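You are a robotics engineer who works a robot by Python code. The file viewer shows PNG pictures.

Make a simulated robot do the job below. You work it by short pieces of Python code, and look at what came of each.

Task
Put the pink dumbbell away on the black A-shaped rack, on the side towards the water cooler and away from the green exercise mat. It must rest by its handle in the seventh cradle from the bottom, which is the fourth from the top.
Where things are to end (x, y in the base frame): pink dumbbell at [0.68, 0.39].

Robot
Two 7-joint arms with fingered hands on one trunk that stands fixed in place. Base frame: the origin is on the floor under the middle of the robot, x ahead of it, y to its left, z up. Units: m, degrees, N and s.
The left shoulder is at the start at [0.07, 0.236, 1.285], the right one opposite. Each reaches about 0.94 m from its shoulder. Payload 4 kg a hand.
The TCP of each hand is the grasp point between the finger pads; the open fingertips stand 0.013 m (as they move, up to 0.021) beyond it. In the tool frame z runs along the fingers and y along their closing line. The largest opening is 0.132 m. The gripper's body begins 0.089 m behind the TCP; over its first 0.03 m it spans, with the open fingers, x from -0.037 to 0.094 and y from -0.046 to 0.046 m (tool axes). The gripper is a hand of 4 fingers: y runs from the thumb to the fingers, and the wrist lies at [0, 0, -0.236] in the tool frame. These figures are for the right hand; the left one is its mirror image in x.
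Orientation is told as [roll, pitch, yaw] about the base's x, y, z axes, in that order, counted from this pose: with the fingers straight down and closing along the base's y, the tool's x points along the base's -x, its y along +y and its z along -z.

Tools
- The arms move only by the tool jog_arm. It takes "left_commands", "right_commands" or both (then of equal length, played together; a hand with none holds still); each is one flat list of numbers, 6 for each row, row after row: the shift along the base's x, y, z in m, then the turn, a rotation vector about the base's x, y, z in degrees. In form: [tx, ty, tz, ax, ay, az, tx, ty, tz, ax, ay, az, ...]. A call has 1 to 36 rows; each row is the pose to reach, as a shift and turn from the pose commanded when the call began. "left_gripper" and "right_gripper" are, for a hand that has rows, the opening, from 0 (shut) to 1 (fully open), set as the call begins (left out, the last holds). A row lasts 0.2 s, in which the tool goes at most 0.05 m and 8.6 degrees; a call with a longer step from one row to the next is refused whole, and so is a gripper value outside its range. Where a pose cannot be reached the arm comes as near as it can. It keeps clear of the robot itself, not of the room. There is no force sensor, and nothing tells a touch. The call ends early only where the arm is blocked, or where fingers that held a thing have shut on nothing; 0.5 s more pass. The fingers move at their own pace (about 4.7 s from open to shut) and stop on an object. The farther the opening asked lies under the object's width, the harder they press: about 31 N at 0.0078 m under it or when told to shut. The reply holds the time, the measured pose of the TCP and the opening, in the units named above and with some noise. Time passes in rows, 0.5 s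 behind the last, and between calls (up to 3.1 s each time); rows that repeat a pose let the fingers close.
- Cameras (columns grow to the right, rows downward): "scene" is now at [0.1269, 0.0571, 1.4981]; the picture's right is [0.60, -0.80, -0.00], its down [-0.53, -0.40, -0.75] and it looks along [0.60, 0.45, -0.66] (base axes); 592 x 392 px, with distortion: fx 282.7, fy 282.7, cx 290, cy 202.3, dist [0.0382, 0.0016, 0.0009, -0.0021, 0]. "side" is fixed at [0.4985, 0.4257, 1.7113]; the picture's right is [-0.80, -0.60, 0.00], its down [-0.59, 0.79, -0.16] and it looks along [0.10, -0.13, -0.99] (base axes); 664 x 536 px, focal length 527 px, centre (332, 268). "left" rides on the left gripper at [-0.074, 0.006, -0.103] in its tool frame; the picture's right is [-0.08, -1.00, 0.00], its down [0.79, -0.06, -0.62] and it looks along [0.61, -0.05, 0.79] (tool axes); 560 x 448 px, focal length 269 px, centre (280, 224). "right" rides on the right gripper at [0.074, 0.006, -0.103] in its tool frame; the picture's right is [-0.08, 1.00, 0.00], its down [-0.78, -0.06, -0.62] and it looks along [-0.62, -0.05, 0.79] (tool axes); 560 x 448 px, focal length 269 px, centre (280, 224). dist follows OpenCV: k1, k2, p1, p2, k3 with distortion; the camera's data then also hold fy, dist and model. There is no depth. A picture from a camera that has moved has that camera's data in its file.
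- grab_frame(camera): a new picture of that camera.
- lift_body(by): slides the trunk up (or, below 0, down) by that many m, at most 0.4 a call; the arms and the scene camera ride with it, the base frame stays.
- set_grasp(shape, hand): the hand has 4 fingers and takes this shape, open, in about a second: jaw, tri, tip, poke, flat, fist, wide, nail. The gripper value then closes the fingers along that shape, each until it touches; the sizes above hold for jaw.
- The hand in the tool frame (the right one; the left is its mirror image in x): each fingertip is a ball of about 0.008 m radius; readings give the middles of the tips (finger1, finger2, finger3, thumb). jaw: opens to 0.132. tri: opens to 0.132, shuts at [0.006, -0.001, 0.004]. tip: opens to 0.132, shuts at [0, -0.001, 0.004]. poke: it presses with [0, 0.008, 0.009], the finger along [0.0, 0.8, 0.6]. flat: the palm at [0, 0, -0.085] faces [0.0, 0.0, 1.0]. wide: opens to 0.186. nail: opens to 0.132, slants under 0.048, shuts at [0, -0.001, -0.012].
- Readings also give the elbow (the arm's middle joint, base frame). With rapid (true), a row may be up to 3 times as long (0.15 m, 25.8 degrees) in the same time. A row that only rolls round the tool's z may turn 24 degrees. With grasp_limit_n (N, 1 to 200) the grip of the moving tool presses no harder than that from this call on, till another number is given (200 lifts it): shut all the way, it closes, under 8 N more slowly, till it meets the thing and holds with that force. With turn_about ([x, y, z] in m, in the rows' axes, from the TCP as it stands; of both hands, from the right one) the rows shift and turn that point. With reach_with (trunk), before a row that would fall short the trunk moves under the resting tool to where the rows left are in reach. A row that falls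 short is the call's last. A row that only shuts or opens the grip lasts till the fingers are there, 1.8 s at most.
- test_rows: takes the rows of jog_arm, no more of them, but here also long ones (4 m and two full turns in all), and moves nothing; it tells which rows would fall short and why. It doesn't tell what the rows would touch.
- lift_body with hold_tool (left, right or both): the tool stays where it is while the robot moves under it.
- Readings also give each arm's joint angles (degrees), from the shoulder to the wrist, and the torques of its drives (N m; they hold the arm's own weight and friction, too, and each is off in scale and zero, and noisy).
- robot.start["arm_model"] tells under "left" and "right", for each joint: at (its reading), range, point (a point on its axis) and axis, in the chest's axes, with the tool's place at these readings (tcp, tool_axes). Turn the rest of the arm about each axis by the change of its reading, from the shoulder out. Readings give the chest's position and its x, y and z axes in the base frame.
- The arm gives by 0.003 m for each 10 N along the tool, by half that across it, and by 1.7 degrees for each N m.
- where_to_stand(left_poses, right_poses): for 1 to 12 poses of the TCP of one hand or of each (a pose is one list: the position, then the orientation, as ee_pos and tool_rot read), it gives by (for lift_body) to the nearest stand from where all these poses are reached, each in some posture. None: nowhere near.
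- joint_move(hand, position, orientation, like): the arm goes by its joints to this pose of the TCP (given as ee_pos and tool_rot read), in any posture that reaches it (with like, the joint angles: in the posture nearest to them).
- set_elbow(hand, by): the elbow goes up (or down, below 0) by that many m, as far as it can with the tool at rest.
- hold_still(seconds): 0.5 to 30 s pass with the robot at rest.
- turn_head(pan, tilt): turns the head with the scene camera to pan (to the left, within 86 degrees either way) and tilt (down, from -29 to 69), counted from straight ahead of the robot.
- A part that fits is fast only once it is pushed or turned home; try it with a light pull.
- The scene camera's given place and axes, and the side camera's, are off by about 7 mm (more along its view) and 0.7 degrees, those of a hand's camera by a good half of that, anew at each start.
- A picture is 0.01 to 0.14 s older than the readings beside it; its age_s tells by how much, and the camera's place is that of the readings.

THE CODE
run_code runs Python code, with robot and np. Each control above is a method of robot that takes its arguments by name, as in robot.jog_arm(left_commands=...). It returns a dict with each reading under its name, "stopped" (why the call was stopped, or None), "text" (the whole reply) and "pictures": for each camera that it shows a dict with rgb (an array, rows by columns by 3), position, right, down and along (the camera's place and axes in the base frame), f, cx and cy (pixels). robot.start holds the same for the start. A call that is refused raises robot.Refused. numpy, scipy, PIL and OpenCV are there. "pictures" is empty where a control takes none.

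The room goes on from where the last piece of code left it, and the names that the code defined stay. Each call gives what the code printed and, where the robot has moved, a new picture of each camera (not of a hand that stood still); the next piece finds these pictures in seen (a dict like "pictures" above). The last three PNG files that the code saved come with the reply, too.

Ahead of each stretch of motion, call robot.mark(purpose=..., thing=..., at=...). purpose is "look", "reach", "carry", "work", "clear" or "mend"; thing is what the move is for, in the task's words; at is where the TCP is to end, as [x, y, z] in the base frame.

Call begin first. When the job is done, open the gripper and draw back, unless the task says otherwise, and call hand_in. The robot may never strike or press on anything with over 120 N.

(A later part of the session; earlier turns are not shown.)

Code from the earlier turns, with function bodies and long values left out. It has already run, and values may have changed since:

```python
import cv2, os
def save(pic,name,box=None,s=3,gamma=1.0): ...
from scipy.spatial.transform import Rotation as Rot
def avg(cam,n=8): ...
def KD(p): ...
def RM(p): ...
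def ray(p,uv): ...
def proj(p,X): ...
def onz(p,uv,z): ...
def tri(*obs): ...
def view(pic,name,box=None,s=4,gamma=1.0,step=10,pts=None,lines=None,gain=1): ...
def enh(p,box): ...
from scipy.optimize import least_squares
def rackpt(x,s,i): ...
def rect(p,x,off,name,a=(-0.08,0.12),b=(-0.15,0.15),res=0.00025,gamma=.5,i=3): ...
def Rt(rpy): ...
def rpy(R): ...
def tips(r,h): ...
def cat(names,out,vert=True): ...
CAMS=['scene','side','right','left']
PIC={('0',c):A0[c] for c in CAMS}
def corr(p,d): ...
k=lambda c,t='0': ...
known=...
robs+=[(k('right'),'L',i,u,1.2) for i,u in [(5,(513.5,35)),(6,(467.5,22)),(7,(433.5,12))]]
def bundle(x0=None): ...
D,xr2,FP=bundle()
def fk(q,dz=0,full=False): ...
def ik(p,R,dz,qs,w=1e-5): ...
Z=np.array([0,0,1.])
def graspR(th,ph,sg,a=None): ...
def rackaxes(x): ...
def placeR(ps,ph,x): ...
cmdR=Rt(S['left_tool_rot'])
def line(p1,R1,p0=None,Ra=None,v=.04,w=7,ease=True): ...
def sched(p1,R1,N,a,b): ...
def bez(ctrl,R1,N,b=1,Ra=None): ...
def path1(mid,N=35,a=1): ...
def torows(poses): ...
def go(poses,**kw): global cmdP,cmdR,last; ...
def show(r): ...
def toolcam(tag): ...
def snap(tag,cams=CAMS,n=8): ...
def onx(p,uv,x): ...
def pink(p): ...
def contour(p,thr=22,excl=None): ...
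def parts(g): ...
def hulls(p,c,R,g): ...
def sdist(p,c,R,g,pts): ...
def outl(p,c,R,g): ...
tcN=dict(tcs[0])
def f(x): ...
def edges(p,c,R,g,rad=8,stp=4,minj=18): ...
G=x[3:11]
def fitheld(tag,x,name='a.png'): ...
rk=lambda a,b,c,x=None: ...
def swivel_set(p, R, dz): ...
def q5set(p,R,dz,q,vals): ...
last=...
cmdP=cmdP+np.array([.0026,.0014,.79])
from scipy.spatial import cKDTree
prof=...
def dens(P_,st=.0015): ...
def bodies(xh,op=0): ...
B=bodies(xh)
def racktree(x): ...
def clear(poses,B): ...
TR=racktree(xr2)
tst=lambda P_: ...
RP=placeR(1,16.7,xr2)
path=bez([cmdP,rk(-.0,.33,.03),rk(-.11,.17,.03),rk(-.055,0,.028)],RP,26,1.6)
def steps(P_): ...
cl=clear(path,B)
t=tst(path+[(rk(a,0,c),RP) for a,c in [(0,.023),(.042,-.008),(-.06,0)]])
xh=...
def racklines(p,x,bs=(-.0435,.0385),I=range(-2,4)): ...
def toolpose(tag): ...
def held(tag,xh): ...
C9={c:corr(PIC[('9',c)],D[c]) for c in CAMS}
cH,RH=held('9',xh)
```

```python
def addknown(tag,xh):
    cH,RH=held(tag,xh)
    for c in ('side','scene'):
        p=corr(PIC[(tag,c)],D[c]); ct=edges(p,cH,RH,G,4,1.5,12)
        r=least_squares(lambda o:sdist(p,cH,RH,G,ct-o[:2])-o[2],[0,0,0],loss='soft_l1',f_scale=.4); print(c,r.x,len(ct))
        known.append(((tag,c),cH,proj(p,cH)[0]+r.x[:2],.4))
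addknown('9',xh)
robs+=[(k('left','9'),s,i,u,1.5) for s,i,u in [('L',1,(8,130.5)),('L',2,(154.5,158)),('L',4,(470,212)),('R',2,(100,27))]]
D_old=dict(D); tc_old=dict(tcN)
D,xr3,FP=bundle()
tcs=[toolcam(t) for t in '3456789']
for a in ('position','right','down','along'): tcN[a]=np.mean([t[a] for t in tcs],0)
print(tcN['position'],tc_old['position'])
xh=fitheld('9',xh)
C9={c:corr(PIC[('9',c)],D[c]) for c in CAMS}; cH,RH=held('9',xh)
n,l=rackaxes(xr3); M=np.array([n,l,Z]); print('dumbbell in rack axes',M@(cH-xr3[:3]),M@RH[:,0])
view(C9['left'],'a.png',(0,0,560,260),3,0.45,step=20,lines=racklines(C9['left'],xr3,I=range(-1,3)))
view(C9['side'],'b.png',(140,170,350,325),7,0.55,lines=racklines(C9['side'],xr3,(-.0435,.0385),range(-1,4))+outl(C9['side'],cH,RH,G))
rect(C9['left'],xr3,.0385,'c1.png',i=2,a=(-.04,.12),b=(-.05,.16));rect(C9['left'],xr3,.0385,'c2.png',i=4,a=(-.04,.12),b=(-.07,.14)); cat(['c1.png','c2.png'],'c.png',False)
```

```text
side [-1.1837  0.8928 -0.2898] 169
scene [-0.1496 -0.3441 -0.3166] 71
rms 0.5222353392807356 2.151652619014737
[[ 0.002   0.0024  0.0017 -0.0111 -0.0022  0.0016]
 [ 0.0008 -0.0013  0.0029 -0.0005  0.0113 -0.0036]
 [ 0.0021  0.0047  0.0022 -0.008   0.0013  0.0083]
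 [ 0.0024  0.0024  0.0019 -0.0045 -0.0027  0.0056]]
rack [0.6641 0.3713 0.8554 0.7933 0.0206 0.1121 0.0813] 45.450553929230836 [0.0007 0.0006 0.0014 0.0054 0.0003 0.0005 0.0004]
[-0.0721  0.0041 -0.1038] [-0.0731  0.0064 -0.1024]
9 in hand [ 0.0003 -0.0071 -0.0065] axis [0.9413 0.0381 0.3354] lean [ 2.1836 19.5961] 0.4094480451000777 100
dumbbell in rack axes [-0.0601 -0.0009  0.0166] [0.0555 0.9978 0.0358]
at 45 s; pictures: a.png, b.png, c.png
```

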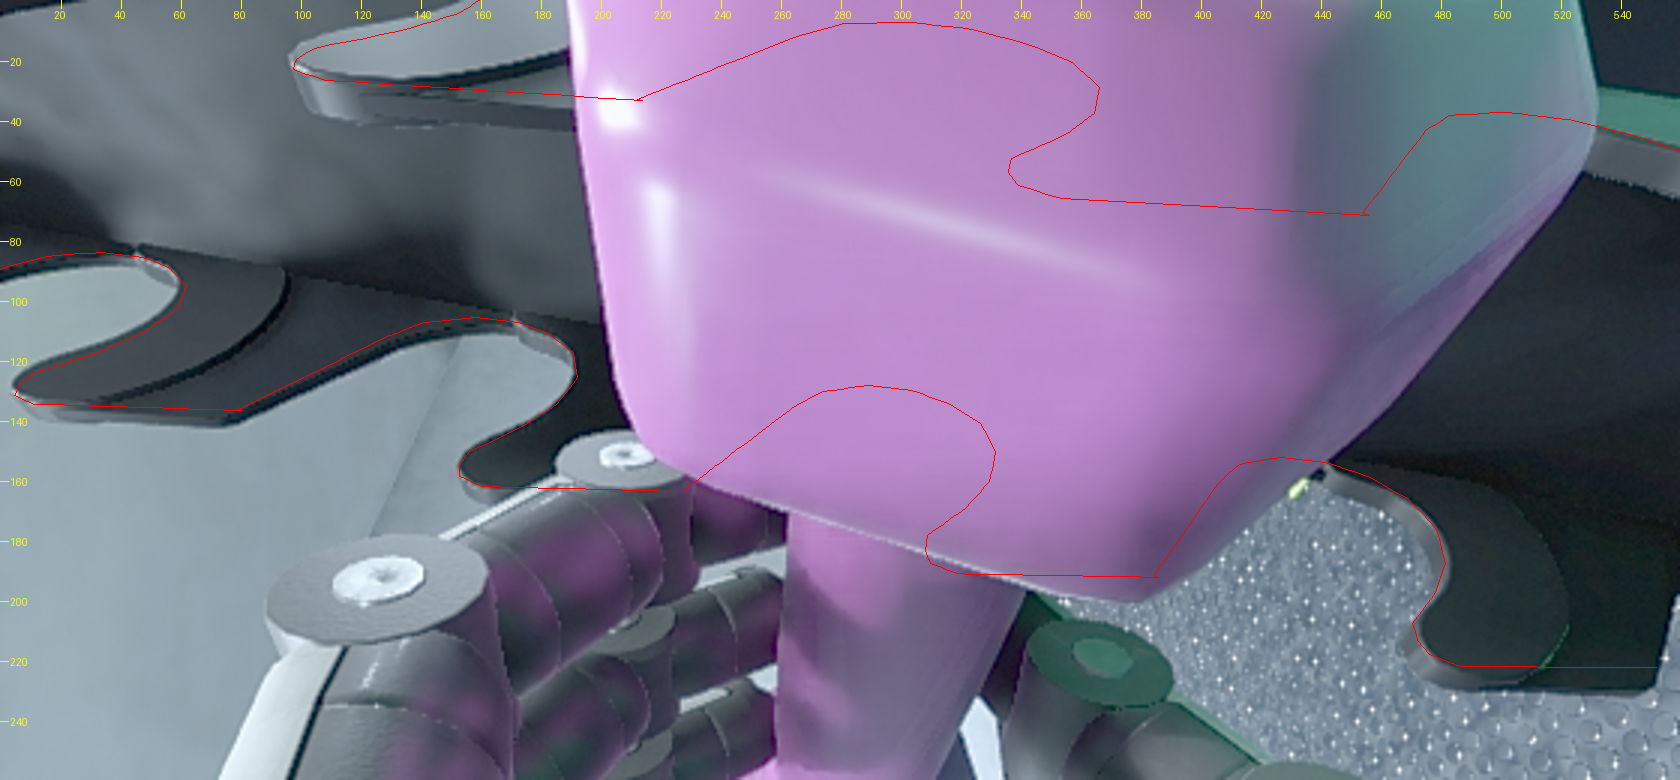

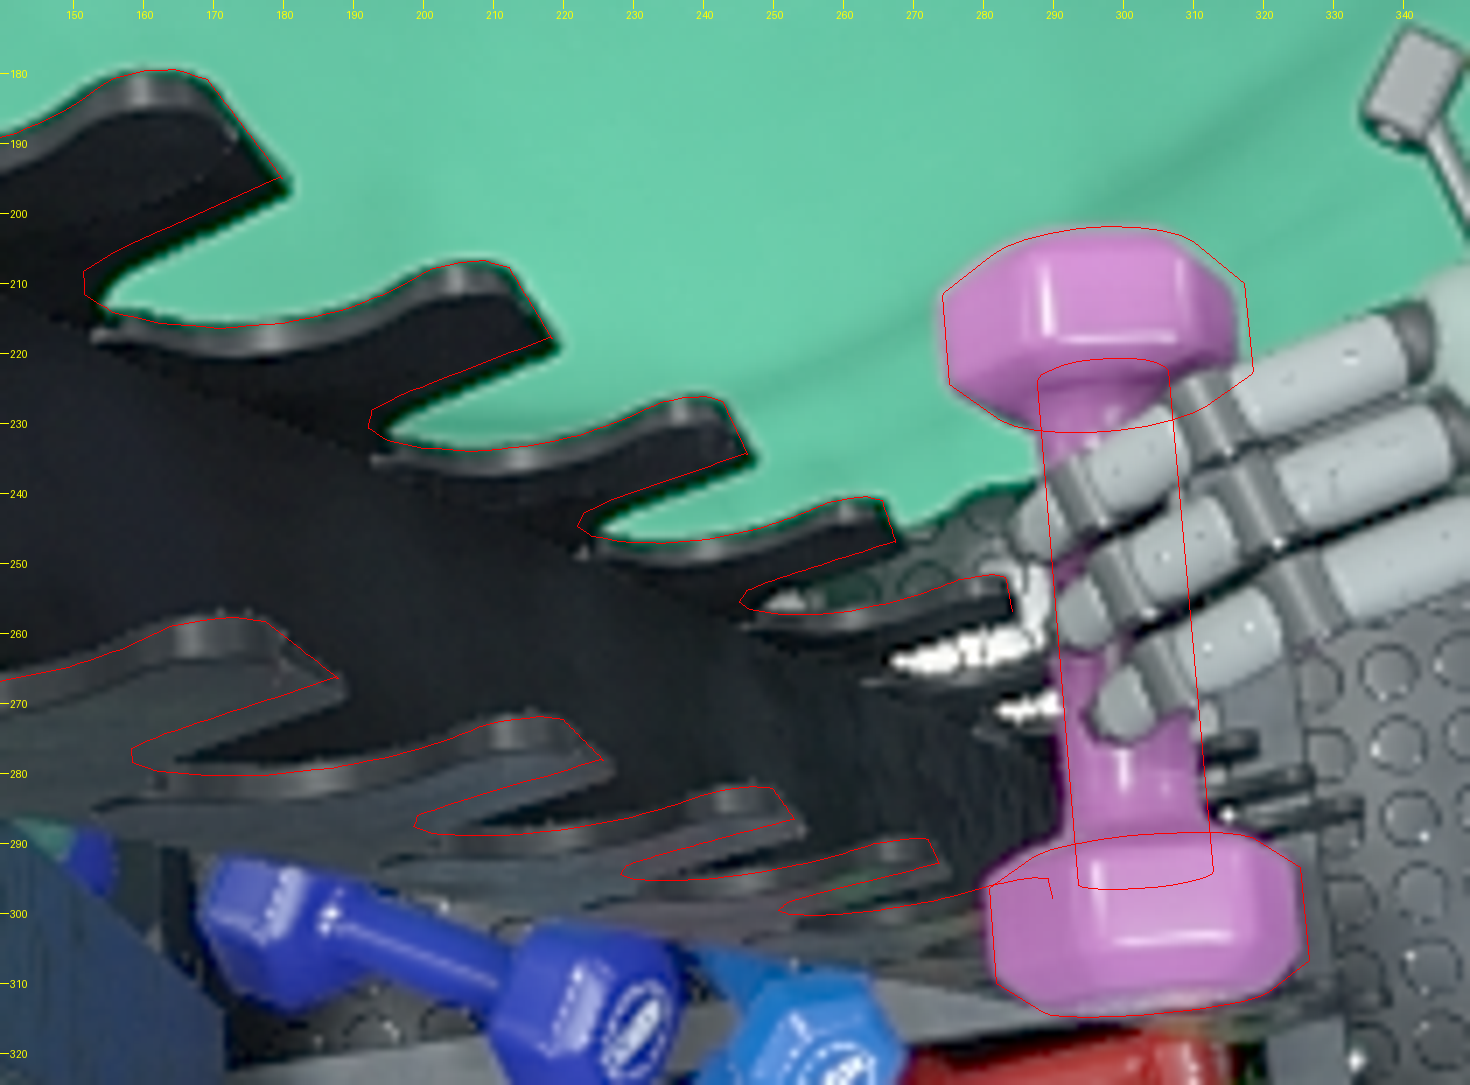

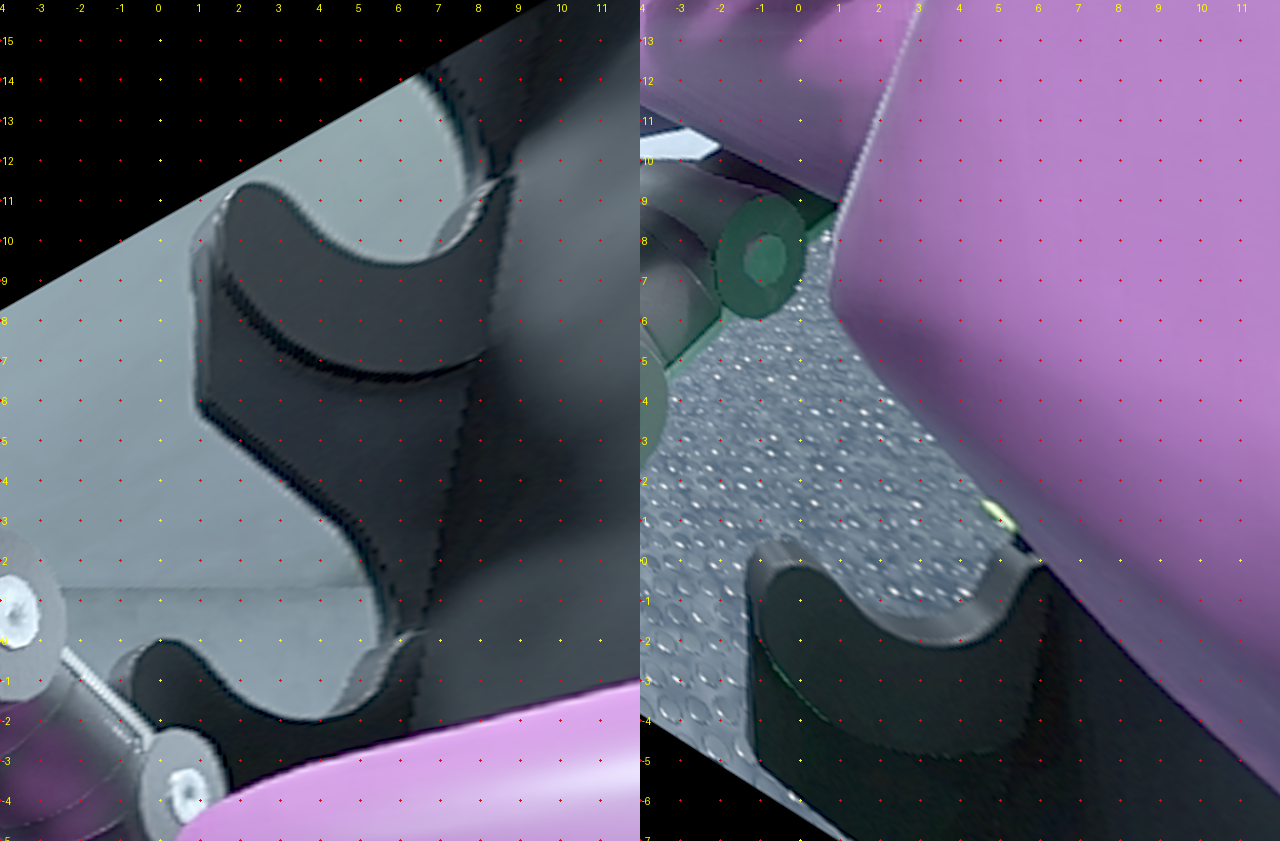

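```python
prof=np.array([(-.008,-.053),(-.008,-.007),(-.004,-.001),(0,0),(.005,-.001),(.015,-.011),(.025,-.018),(.036,-.0205),(.047,-.018),(.055,-.01),(.060,0),(.060,.012),(.056,.022),(.048,.031),(.0126,.059)])
TR=racktree(xr3)
rk=lambda a,b,c:xr3[:3]+n*a+l*b+Z*c
fp_,fd_,tp_,td_=onx(tcN,(126,192),-.034),onx(tcN,(208,151),-.033),onx(tcN,(447,275),-.012),onx(tcN,(367,218),-.011); print(fp_,fd_,tp_,td_)
_b=bodies
def bodies2(xh,op=0):
    B=_b(xh,op); T_=np.array(last['left_fingertips'])
    B['tips']=(np.vstack([dens(np.array([t+[0,op,0],(t[0],fd_[1]+op*1.1,fd_[2]-op*.2)])) for t in T_[:3]]),.0085)
    B['knuckles']=(np.vstack([dens(np.array([(x_,fd_[1]+op*1.1,fd_[2]-op*.2),(x_,fp_[1]+op*.6,fp_[2]-op*.3),(x_,.03,-.09)])) for x_ in (-.023,0,.023)]),.0105)
    return B
B=bodies2(xh)
ax=np.cross(RH[:,0],l); dR=Rot.from_rotvec(ax/np.linalg.norm(ax)*np.arcsin(np.linalg.norm(ax)))
offT=cmdR.T@(cH-cmdP); Rs=cmdR.copy(); RI=dR.as_matrix()@Rs; print(offT,rpy(RI))
def hp(a,c,u=1,b=0):
    R=Rot.from_rotvec(dR.as_rotvec()*u).as_matrix()@Rs; return (rk(a,b,c)-R@offT,R)
way=[(-.054,.018,.05),(-.044,.020,.25),(-.033,.022,.5),(-.022,.023,.75),(-.011,.023,1),(-.002,.0225,1),(.006,.021,1),(.013,.0175,1),(.019,.0125,1),(.024,.0075,1),(.029,.003,1),(.032,.0005,1)]
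path=[hp(*w) for w in way]
for w,P_ in zip(way,path): print(w,clear([(P_[0]+P_[1]@(offT-xh[:3]),P_[1])],B))
print(tst(path+[hp(.036,-.008),hp(.0,-.004),hp(-.02,-.004)]))
```

```text
[-0.034   0.0399 -0.0461] [-0.033   0.0259 -0.0163] [-0.012  -0.052  -0.0485] [-0.011  -0.0346 -0.0195]
[ 0.0012 -0.0076 -0.0072] [ 88.3994  -1.6635 -24.7169]
(-0.054, 0.018, 0.05) {'handle': 35.9, 'heads': 21.1, 'tips': 44.4, 'knuckles': 59.9, 'thumb': 41.6, 'cam': 129.8, 'palm': 115.9}
(-0.044, 0.02, 0.25) {'handle': 28.9, 'heads': 17.0, 'tips': 40.2, 'knuckles': 49.7, 'thumb': 35.6, 'cam': 121.6, 'palm': 106.2}
(-0.033, 0.022, 0.5) {'handle': 21.4, 'heads': 13.8, 'tips': 31.2, 'knuckles': 38.6, 'thumb': 30.8, 'cam': 112.9, 'palm': 95.7}
(-0.022, 0.023, 0.75) {'handle': 14.6, 'heads': 10.7, 'tips': 23.1, 'knuckles': 27.9, 'thumb': 27.3, 'cam': 104.3, 'palm': 85.0}
(-0.011, 0.023, 1) {'handle': 9.6, 'heads': 8.7, 'tips': 16.1, 'knuckles': 17.9, 'thumb': 25.8, 'cam': 95.5, 'palm': 74.2}
(-0.002, 0.0225, 1) {'handle': 7.2, 'heads': 7.7, 'tips': 10.9, 'knuckles': 10.7, 'thumb': 22.1, 'cam': 88.4, 'palm': 65.6}
(0.006, 0.021, 1) {'handle': 6.4, 'heads': 7.4, 'tips': 7.2, 'knuckles': 6.2, 'thumb': 19.2, 'cam': 81.7, 'palm': 57.6}
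(0.013, 0.0175, 1) {'handle': 4.9, 'heads': 6.8, 'tips': 6.2, 'knuckles': 4.1, 'thumb': 16.7, 'cam': 74.9, 'palm': 49.8}
(0.019, 0.0125, 1) {'handle': 4.1, 'heads': 6.5, 'tips': 6.3, 'knuckles': 3.1, 'thumb': 14.5, 'cam': 68.2, 'palm': 42.4}
(0.024, 0.0075, 1) {'handle': 4.1, 'heads': 6.5, 'tips': 6.6, 'knuckles': 3.1, 'thumb': 12.8, 'cam': 62.5, 'palm': 36.1}
(0.029, 0.003, 1) {'handle': 4.2, 'heads': 6.5, 'tips': 6.8, 'knuckles': 3.4, 'thumb': 11.2, 'cam': 57.0, 'palm': 30.0}
(0.032, 0.0005, 1) {'handle': 3.8, 'heads': 6.3, 'tips': 6.9, 'knuckles': 3.5, 'thumb': 10.2, 'cam': 53.9, 'palm': 26.5}
every row is in reach
at 45 s; pictures: scene, side
```

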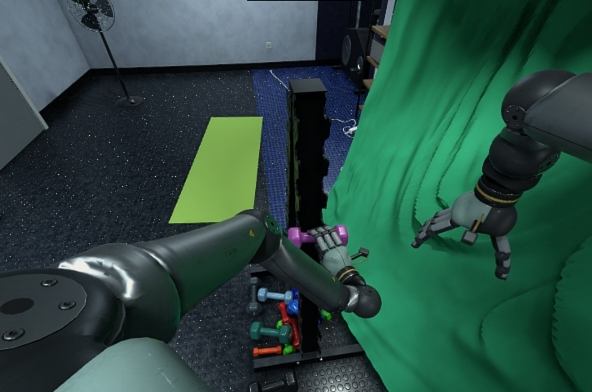

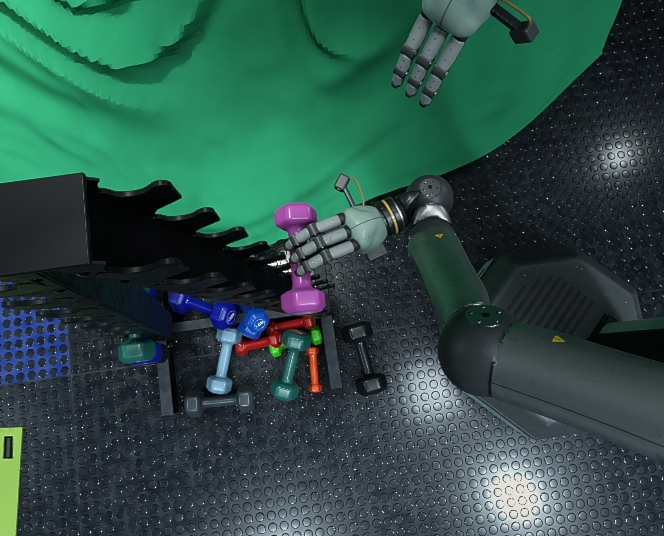

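```python
def hp(a,c,u=1,pt=0,b=0.0005):
    R=Rot.from_rotvec(l*np.radians(pt)).as_matrix()@Rot.from_rotvec(dR.as_rotvec()*u).as_matrix()@Rs; return (rk(a,b,c)-R@offT,R)
for pt in (-4,-3,-2,-1,0):
    way2=[w+(pt*np.clip((w[0]+.025)/.035,0,1),) for w in way]; path=[hp(*w) for w in way2]
    t=tst(path+[hp(.038,-.013,1,pt),hp(.0,-.008,1,pt)]); print(pt,t,clear([(P_[0]+P_[1]@(offT-xh[:3]),P_[1]) for P_ in path],B))
    if t.startswith('every'): break
PT_=pt
if t.startswith('every'):
    robot.mark(purpose='carry',thing='pink dumbbell',at=[float(v) for v in hp(.036,-.007,1,pt)[0]])
    go(path); snap('10'); xh=fitheld('10',xh)
    def check(tag):
        global cH,RH
        C={c:corr(PIC[(tag,c)],D[c]) for c in CAMS}; cH,RH=held(tag,xh); print('dumbbell in rack axes',M@(cH-xr3[:3]),M@RH[:,0])
        view(C['left'],'a.png',None,2.6,0.5,step=20,lines=racklines(C['left'],xr3,I=range(0,2))+outl(C['left'],cH,RH,G))
        view(C['side'],'b.png',(190,190,330,325),9,0.55,lines=racklines(C['side'],xr3,(-.0435,.0385),range(0,2))+outl(C['side'],cH,RH,G))
        view(C['scene'],'c.png',(270,175,360,255),12,0.55)
    check('10')
```

```text
-4 every row is in reach {'handle': 3.8, 'heads': 6.0, 'tips': 7.3, 'knuckles': 5.2, 'thumb': 9.9, 'cam': 52.5, 'palm': 25.4}
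stopped None | 
  clock 48.8
  left_ee_pos [0.6903, 0.4007, 0.863]
  left_tool_rot [91.9, -2.9, -24.8]
  left_gripper_width 0.0254
  left_fingertips [[-0.023, 0.0098, 0.0021], [0.0003, 0.0138, 0.0029], [0.0225, 0.0153, 0.0036], [0.0005, -0.025, 0.0036]]
  left_joint angles [51.1, 11.4, -111.2, 31.0, 32.0, -93.1, 108.3]
  left_joint torques [28.87, 3.23, 3.89, -8.27, 2.11, -1.84, -0.05]
  left_elbow [0.3342, 0.2747, 1.0834]
  right_ee_pos [0.6177, 0.0057, 1.0575]
  trunk travel left (down, up) [-0.791, 0.149]
  cmd [0.6898 0.4005 0.8638] [ 92.167   -3.016  -24.8708]
10 in hand [ 0.0001 -0.0073 -0.0077] axis [0.9303 0.0375 0.3648] lean [ 2.1463 21.3977] 0.29355806250418937 84
dumbbell in rack axes [ 0.0328 -0.0011  0.0022] [0.0263 0.9997 0.0017]
at 49 s; pictures: scene, left, side, a.png, b.png, c.png
```

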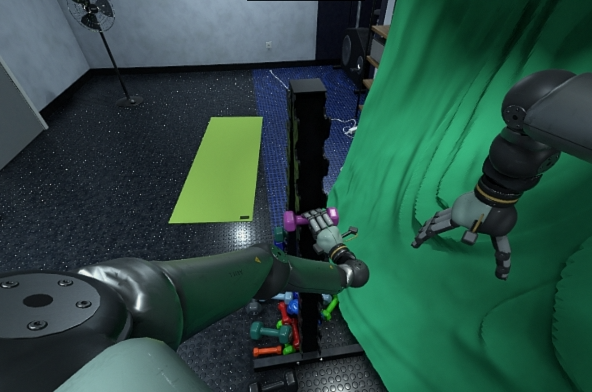

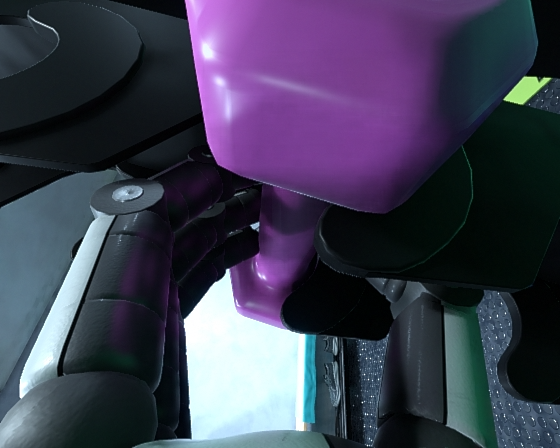

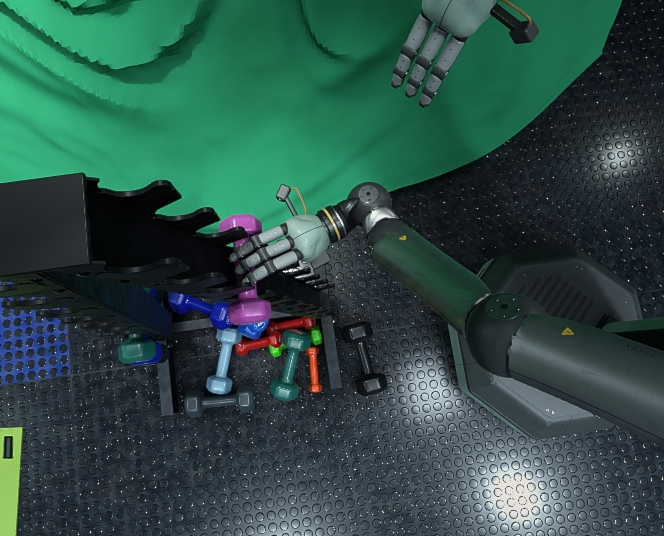

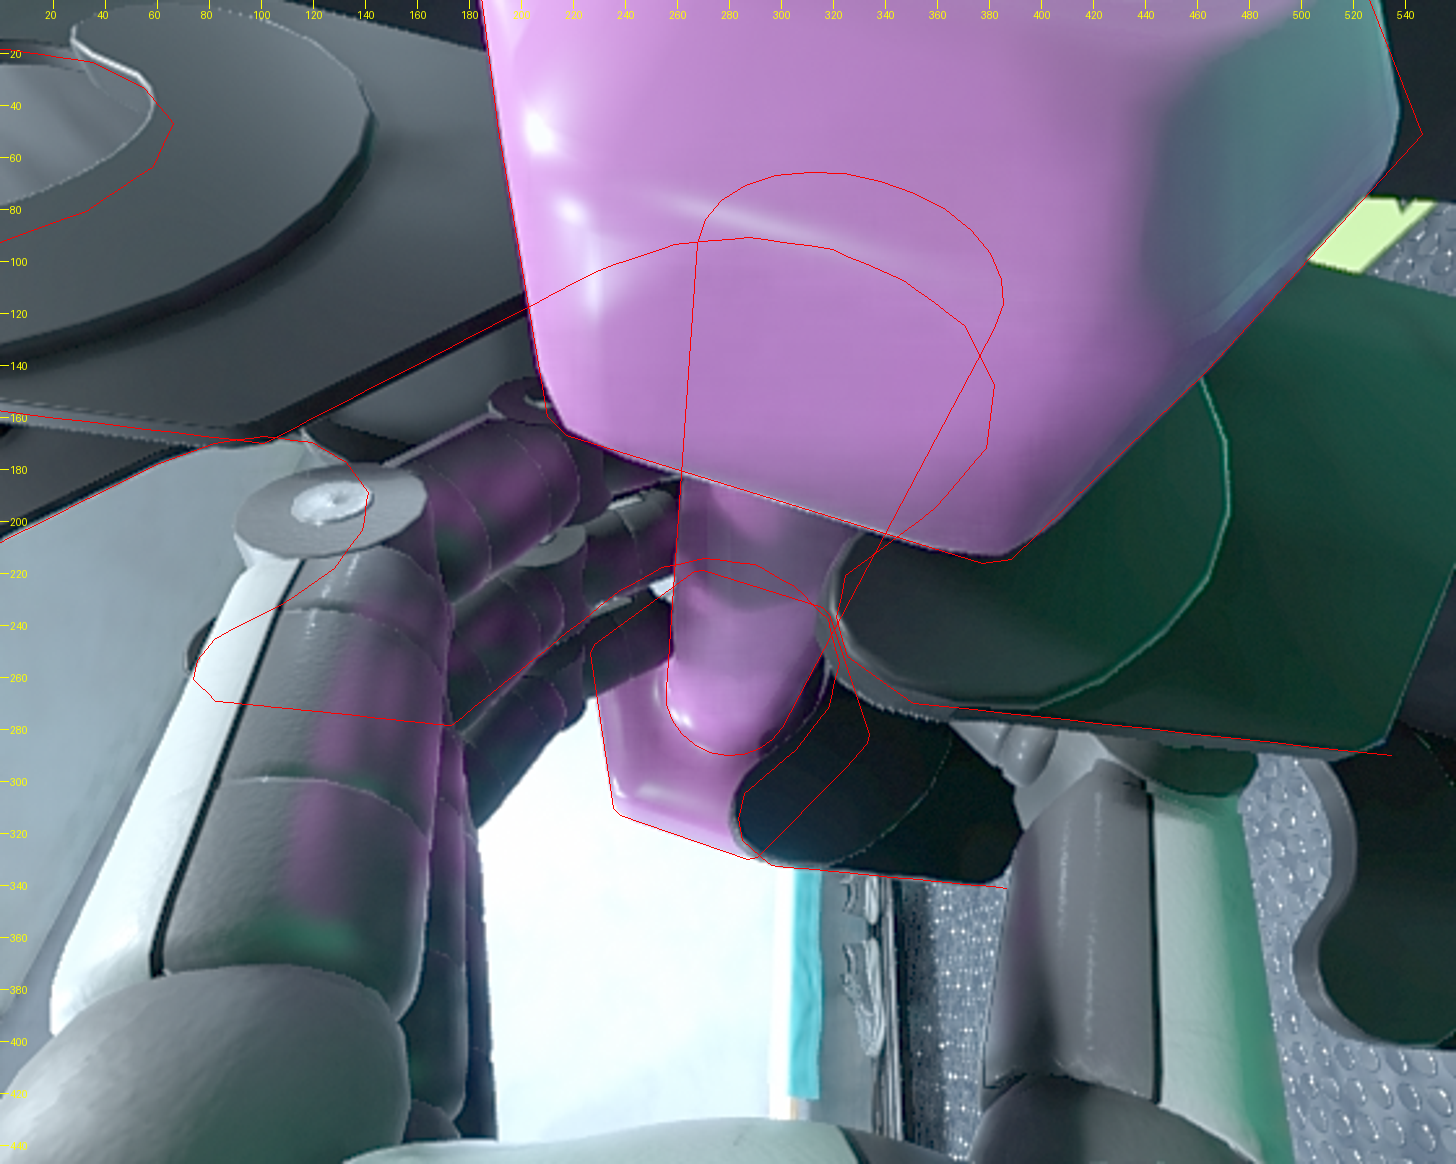

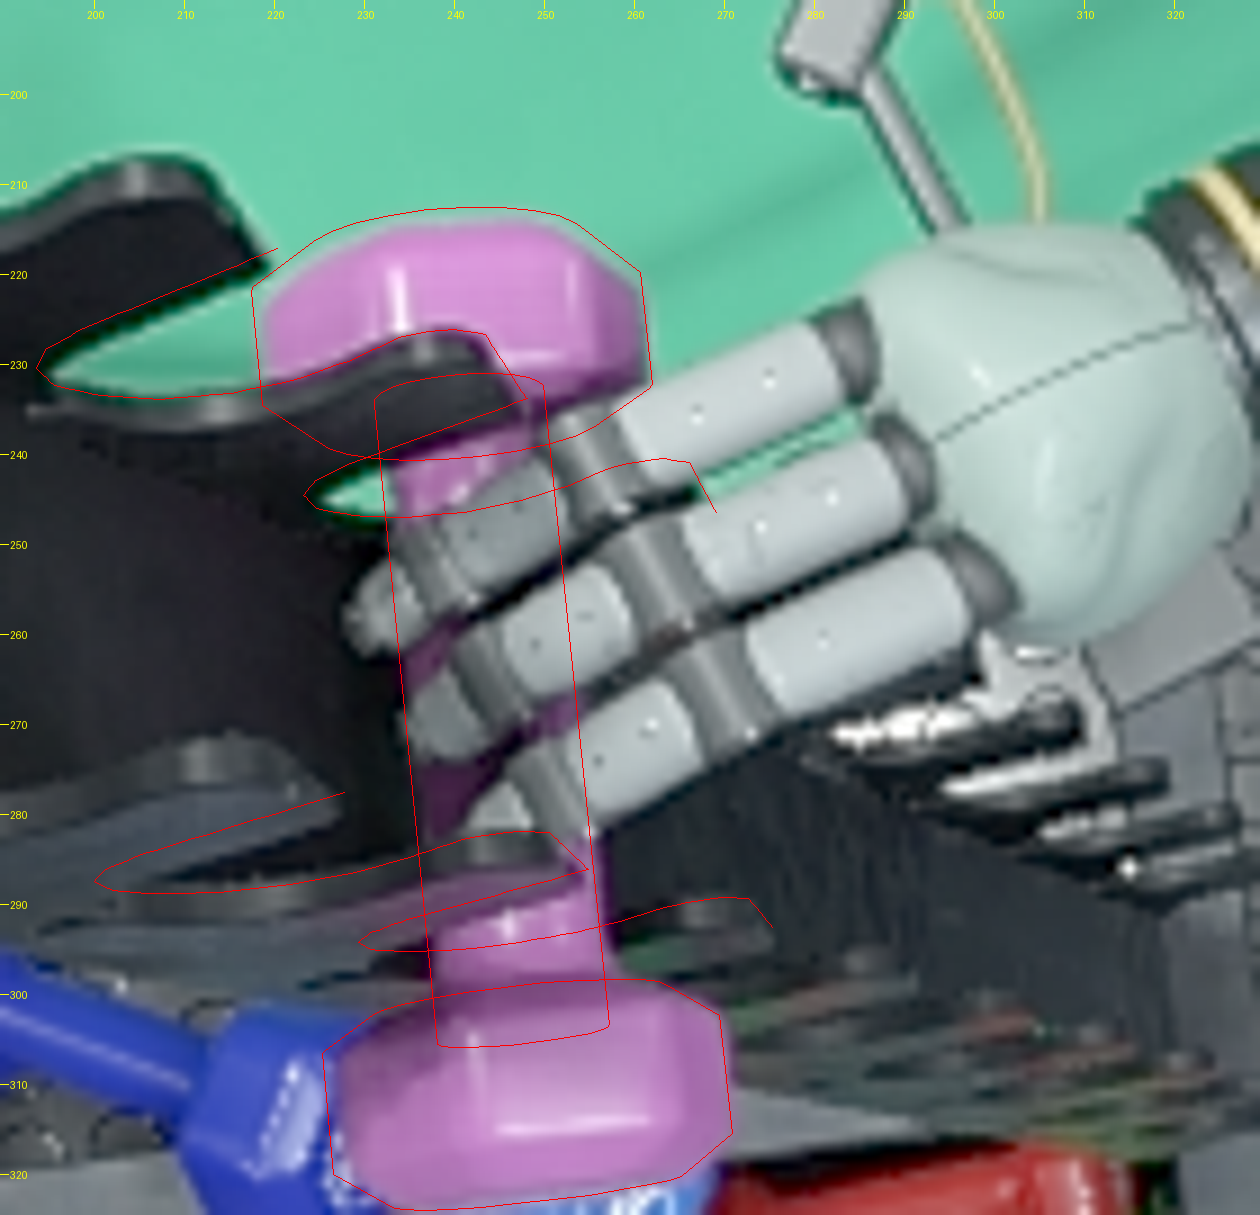

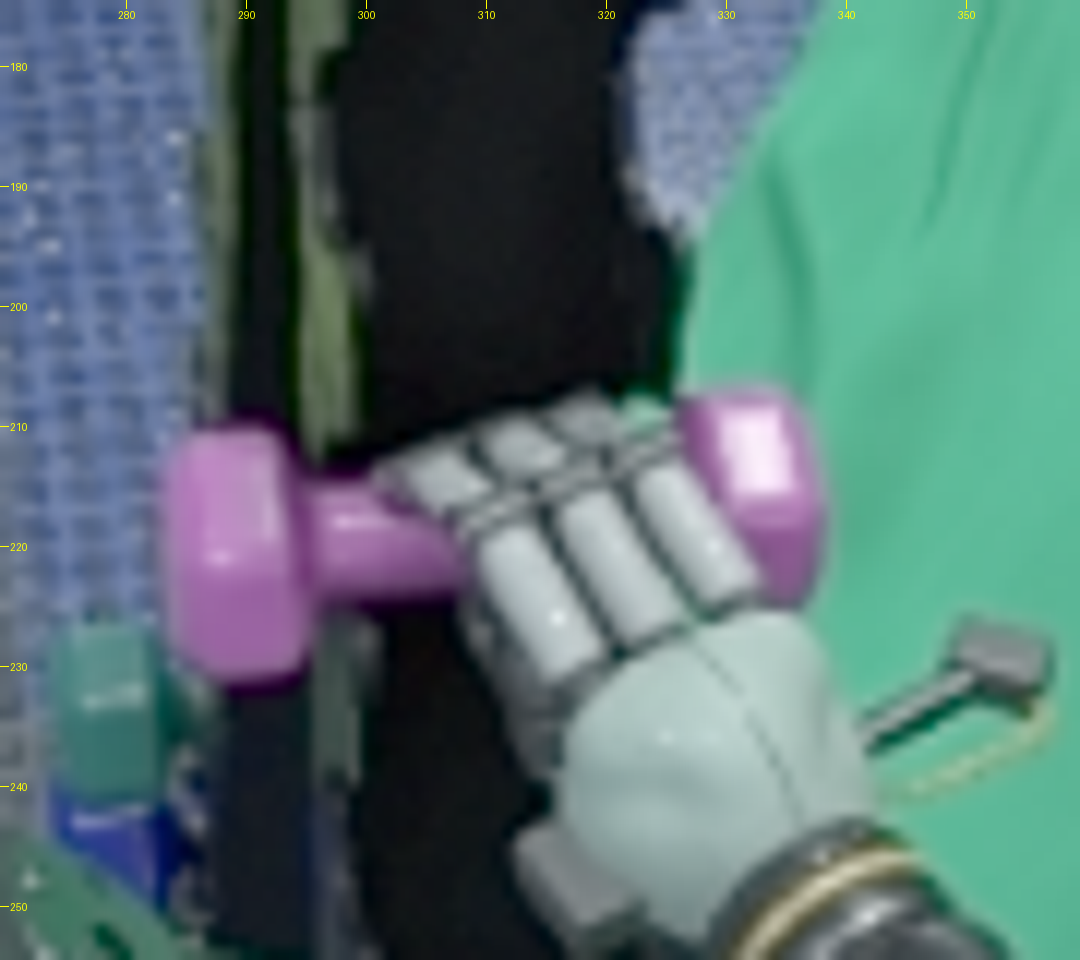

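```python
p0=cmdP.copy()
go([(p0+n*a+Z*c,cmdR) for a,c in [(.0015,-.003),(.0025,-.006),(.003,-.0085)]]); snap('11'); xh=fitheld('11',xh); check('11')
```

```text
stopped None | 
  clock 49.9
  left_ee_pos [0.6914, 0.404, 0.8585]
  left_tool_rot [91.9, -3.0, -24.7]
  left_gripper_width 0.0254
  left_fingertips [[-0.023, 0.0098, 0.0021], [0.0003, 0.0138, 0.0029], [0.0226, 0.0164, 0.0037], [-0.0003, -0.025, 0.0024]]
  left_joint angles [49.7, 9.2, -109.2, 25.7, 29.1, -89.9, 110.7]
  left_joint torques [22.61, 0.66, 3.34, -5.61, 1.51, -1.28, -0.02]
  left_elbow [0.3242, 0.2625, 1.0802]
  right_ee_pos [0.6164, 0.0037, 1.0595]
  trunk travel left (down, up) [-0.791, 0.149]
  cmd [0.6919 0.4026 0.8553] [ 92.167   -3.016  -24.8708]
11 in hand [ 0.0008 -0.0066 -0.007 ] axis [0.93   0.0337 0.3661] lean [ 1.9324 21.4733] 0.32386622323397773 81
dumbbell in rack axes [ 0.0363  0.0019 -0.005 ] [ 0.0288  0.9996 -0.0021]
at 50 s; pictures: scene, left, side, a.png, b.png, c.png
```

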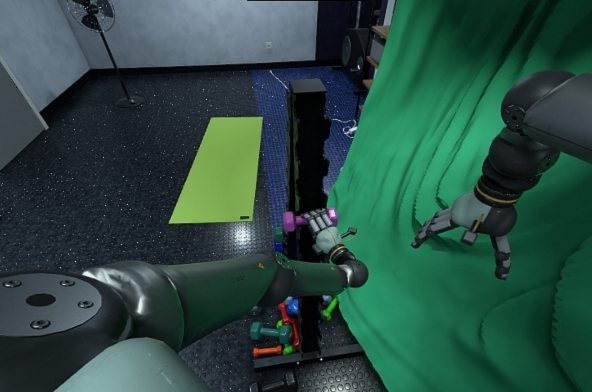

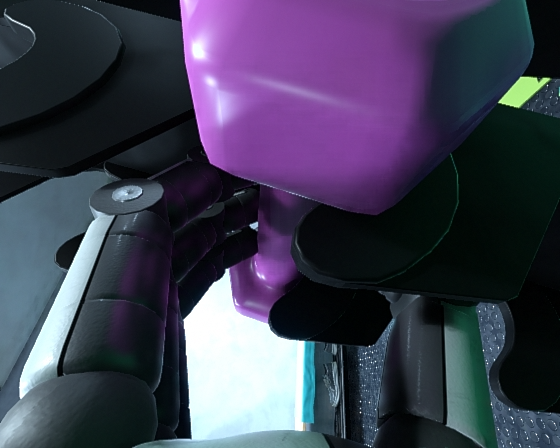

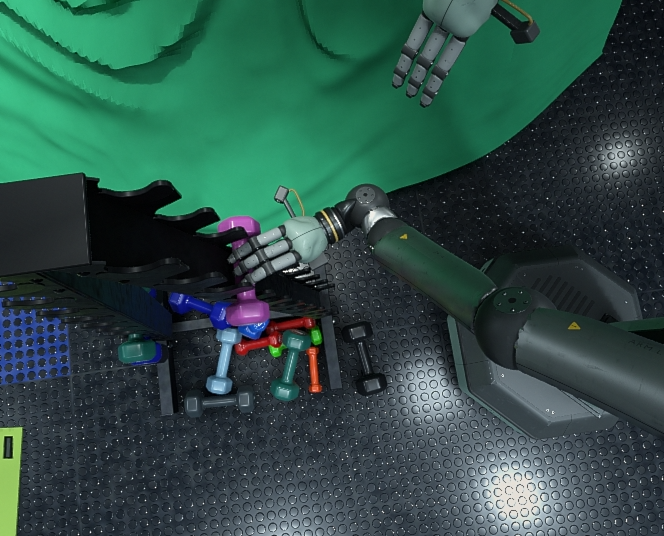

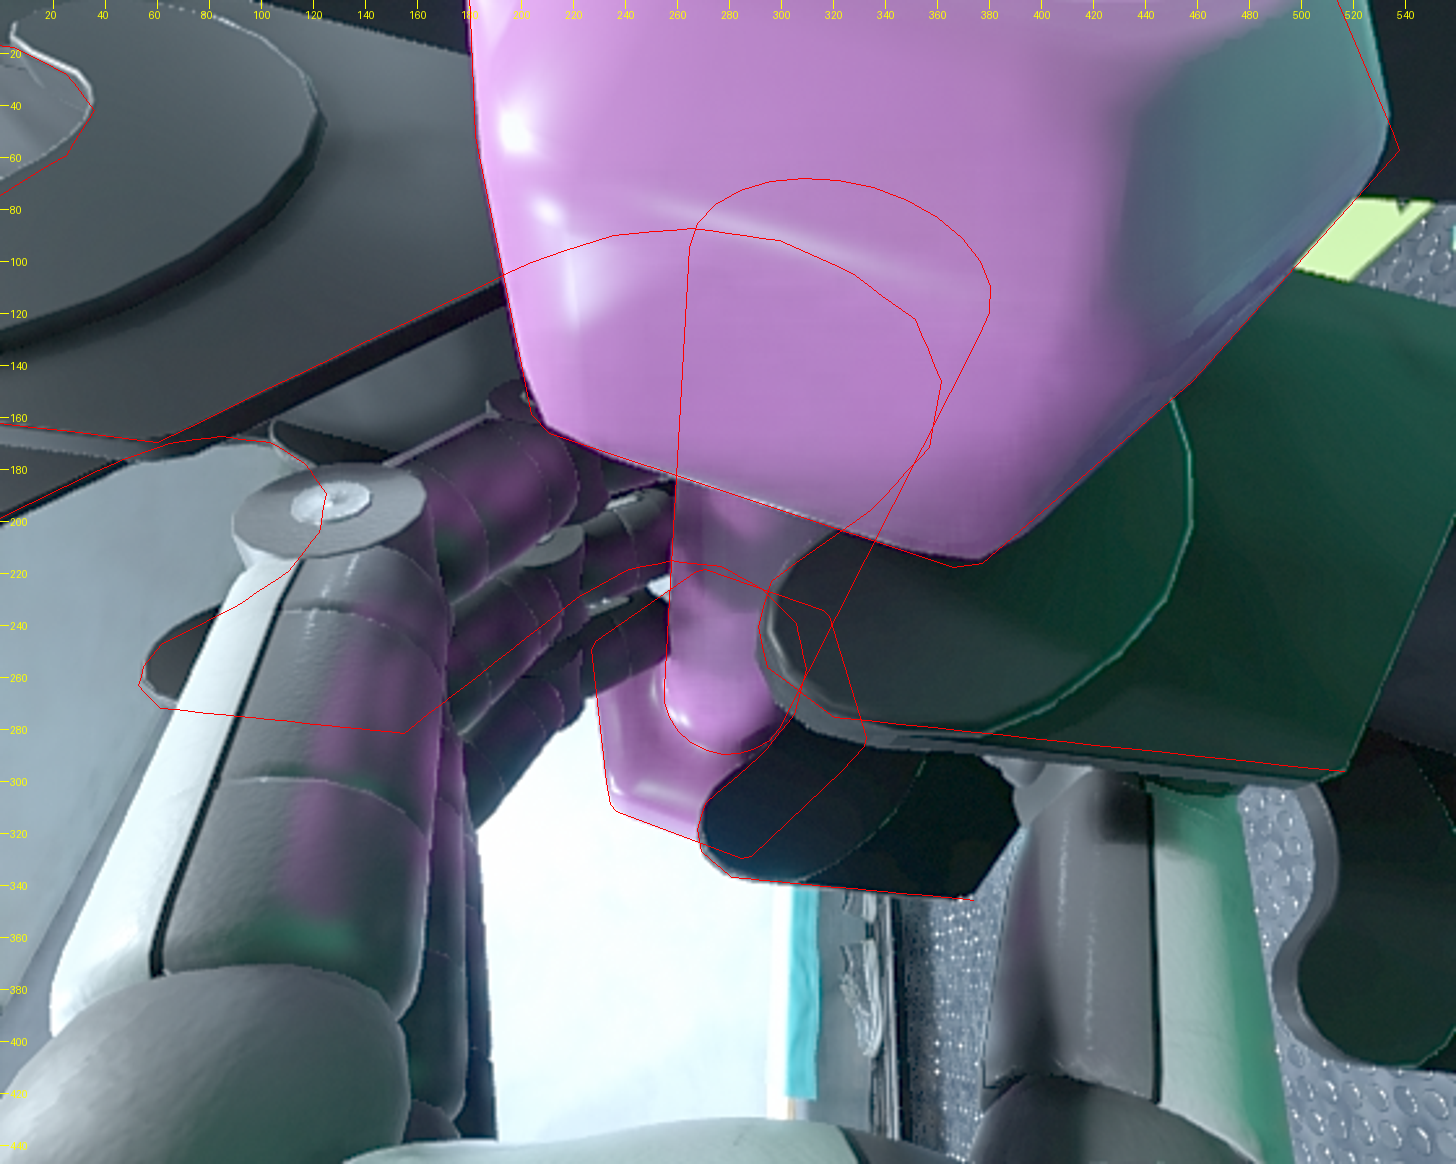

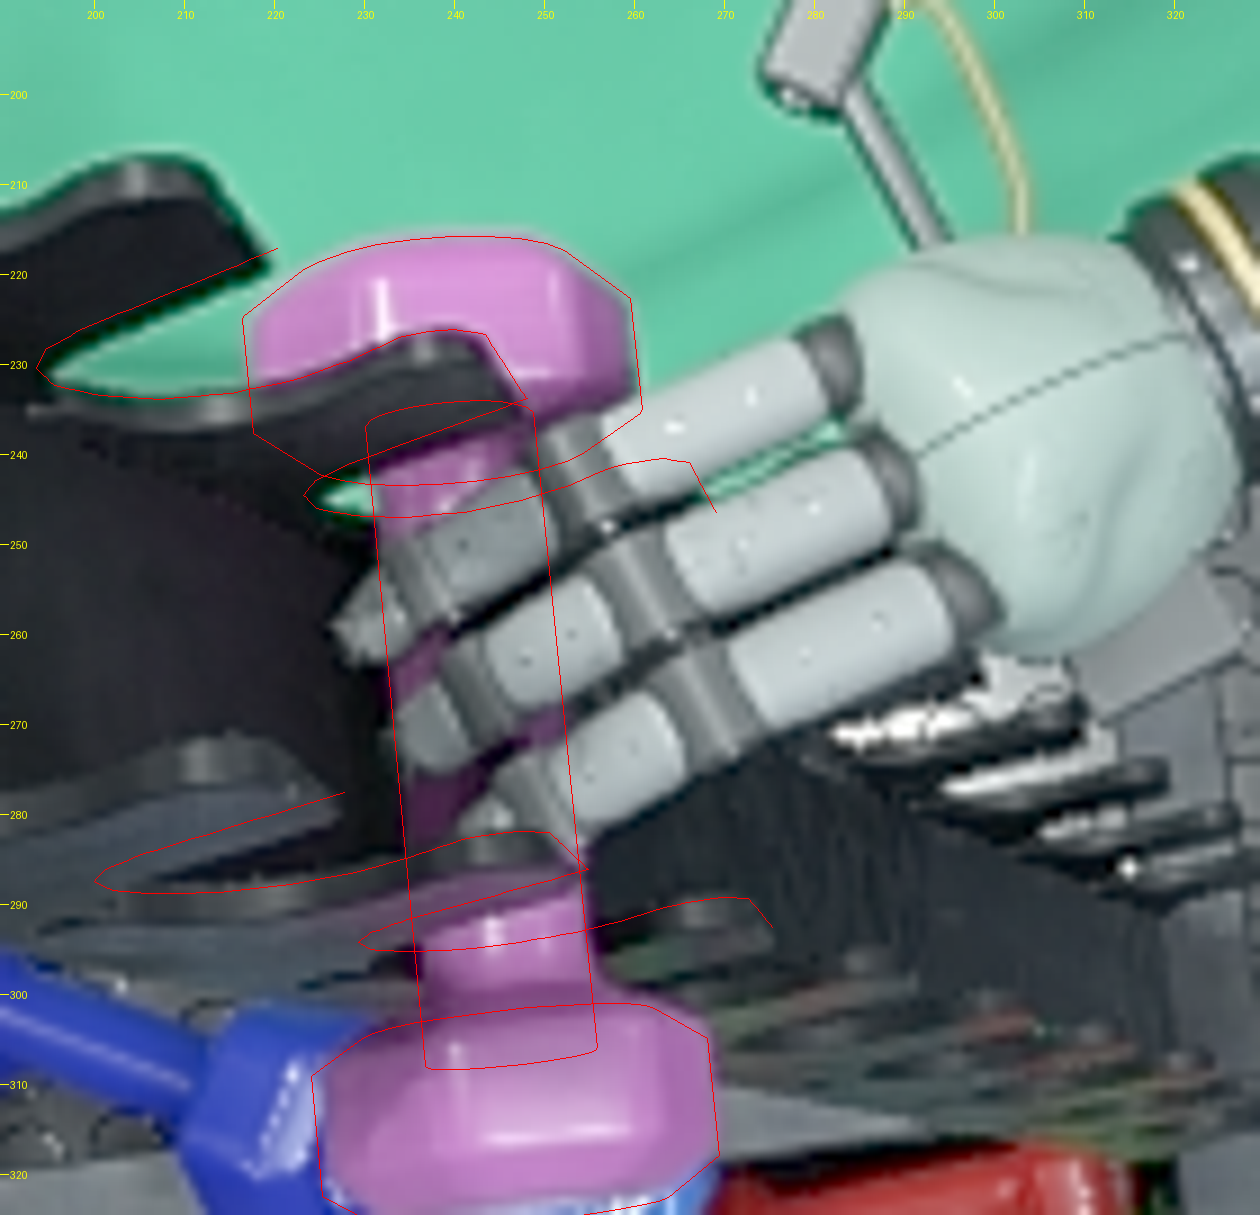

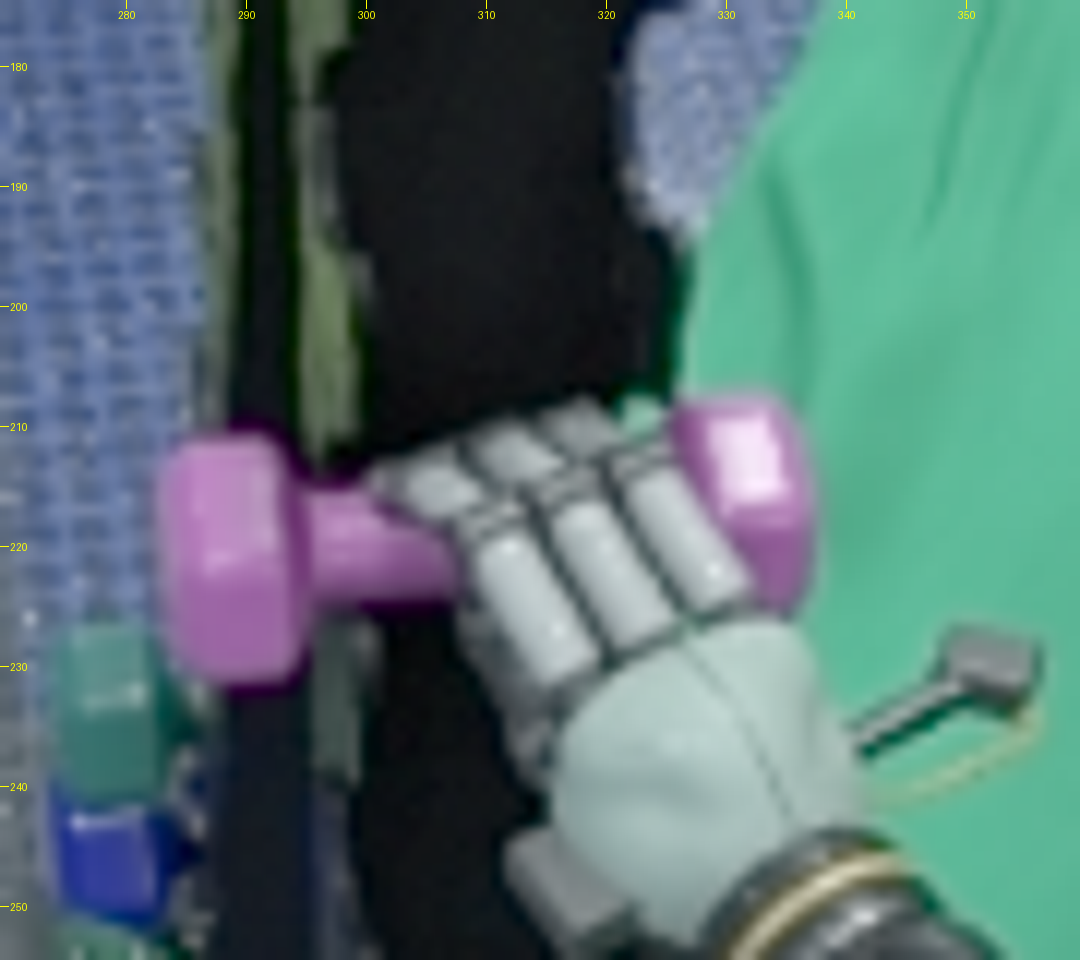

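```python
robot.mark(purpose='clear',thing='pink dumbbell',at=[float(v) for v in rk(-.14,.04,.03)])
p0=cmdP.copy()
go([(p0-Z*.0005*i-n*.0002*i,cmdR) for i in range(1,5)],left_gripper=0.335); snap('12'); xh=fitheld('12',xh+[0,.003,0,0,0,0]); check('12')
print((tips(last,'left')-xr3[:3])@M.T)
```

```text
stopped None | 
  clock 52.1
  left_ee_pos [0.69, 0.402, 0.8541]
  left_tool_rot [91.9, -2.9, -24.8]
  left_gripper_width 0.0448
  left_fingertips [[-0.0228, 0.0299, 0.0056], [0.0004, 0.0295, 0.0049], [0.0235, 0.0299, 0.0051], [-0.0002, -0.0321, 0.004]]
  left_joint angles [49.0, 7.9, -108.4, 23.1, 27.5, -88.5, 112.2]
  left_joint torques [18.71, 0.33, 2.91, -3.9, 0.96, -0.49, -0.03]
  left_elbow [0.3267, 0.2538, 1.0771]
  right_ee_pos [0.6166, 0.0034, 1.0578]
  trunk travel left (down, up) [-0.791, 0.149]
  cmd [0.6913 0.402  0.8533] [ 92.167   -3.016  -24.8708]
12 in hand [ 0.0005 -0.0025 -0.0038] axis [0.9335 0.0394 0.3564] lean [ 2.2569 20.8796] 0.25748621393921667 81
dumbbell in rack axes [ 0.0365  0.0016 -0.0039] [0.0193 0.9998 0.0038]
[[ 0.0516 -0.0154  0.0299]
 [ 0.0431  0.0062  0.0283]
 [ 0.0355  0.028   0.0275]
 [ 0.0454  0.003  -0.0332]]
at 52 s; pictures: scene, left, side, a.png, b.png, c.png
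```

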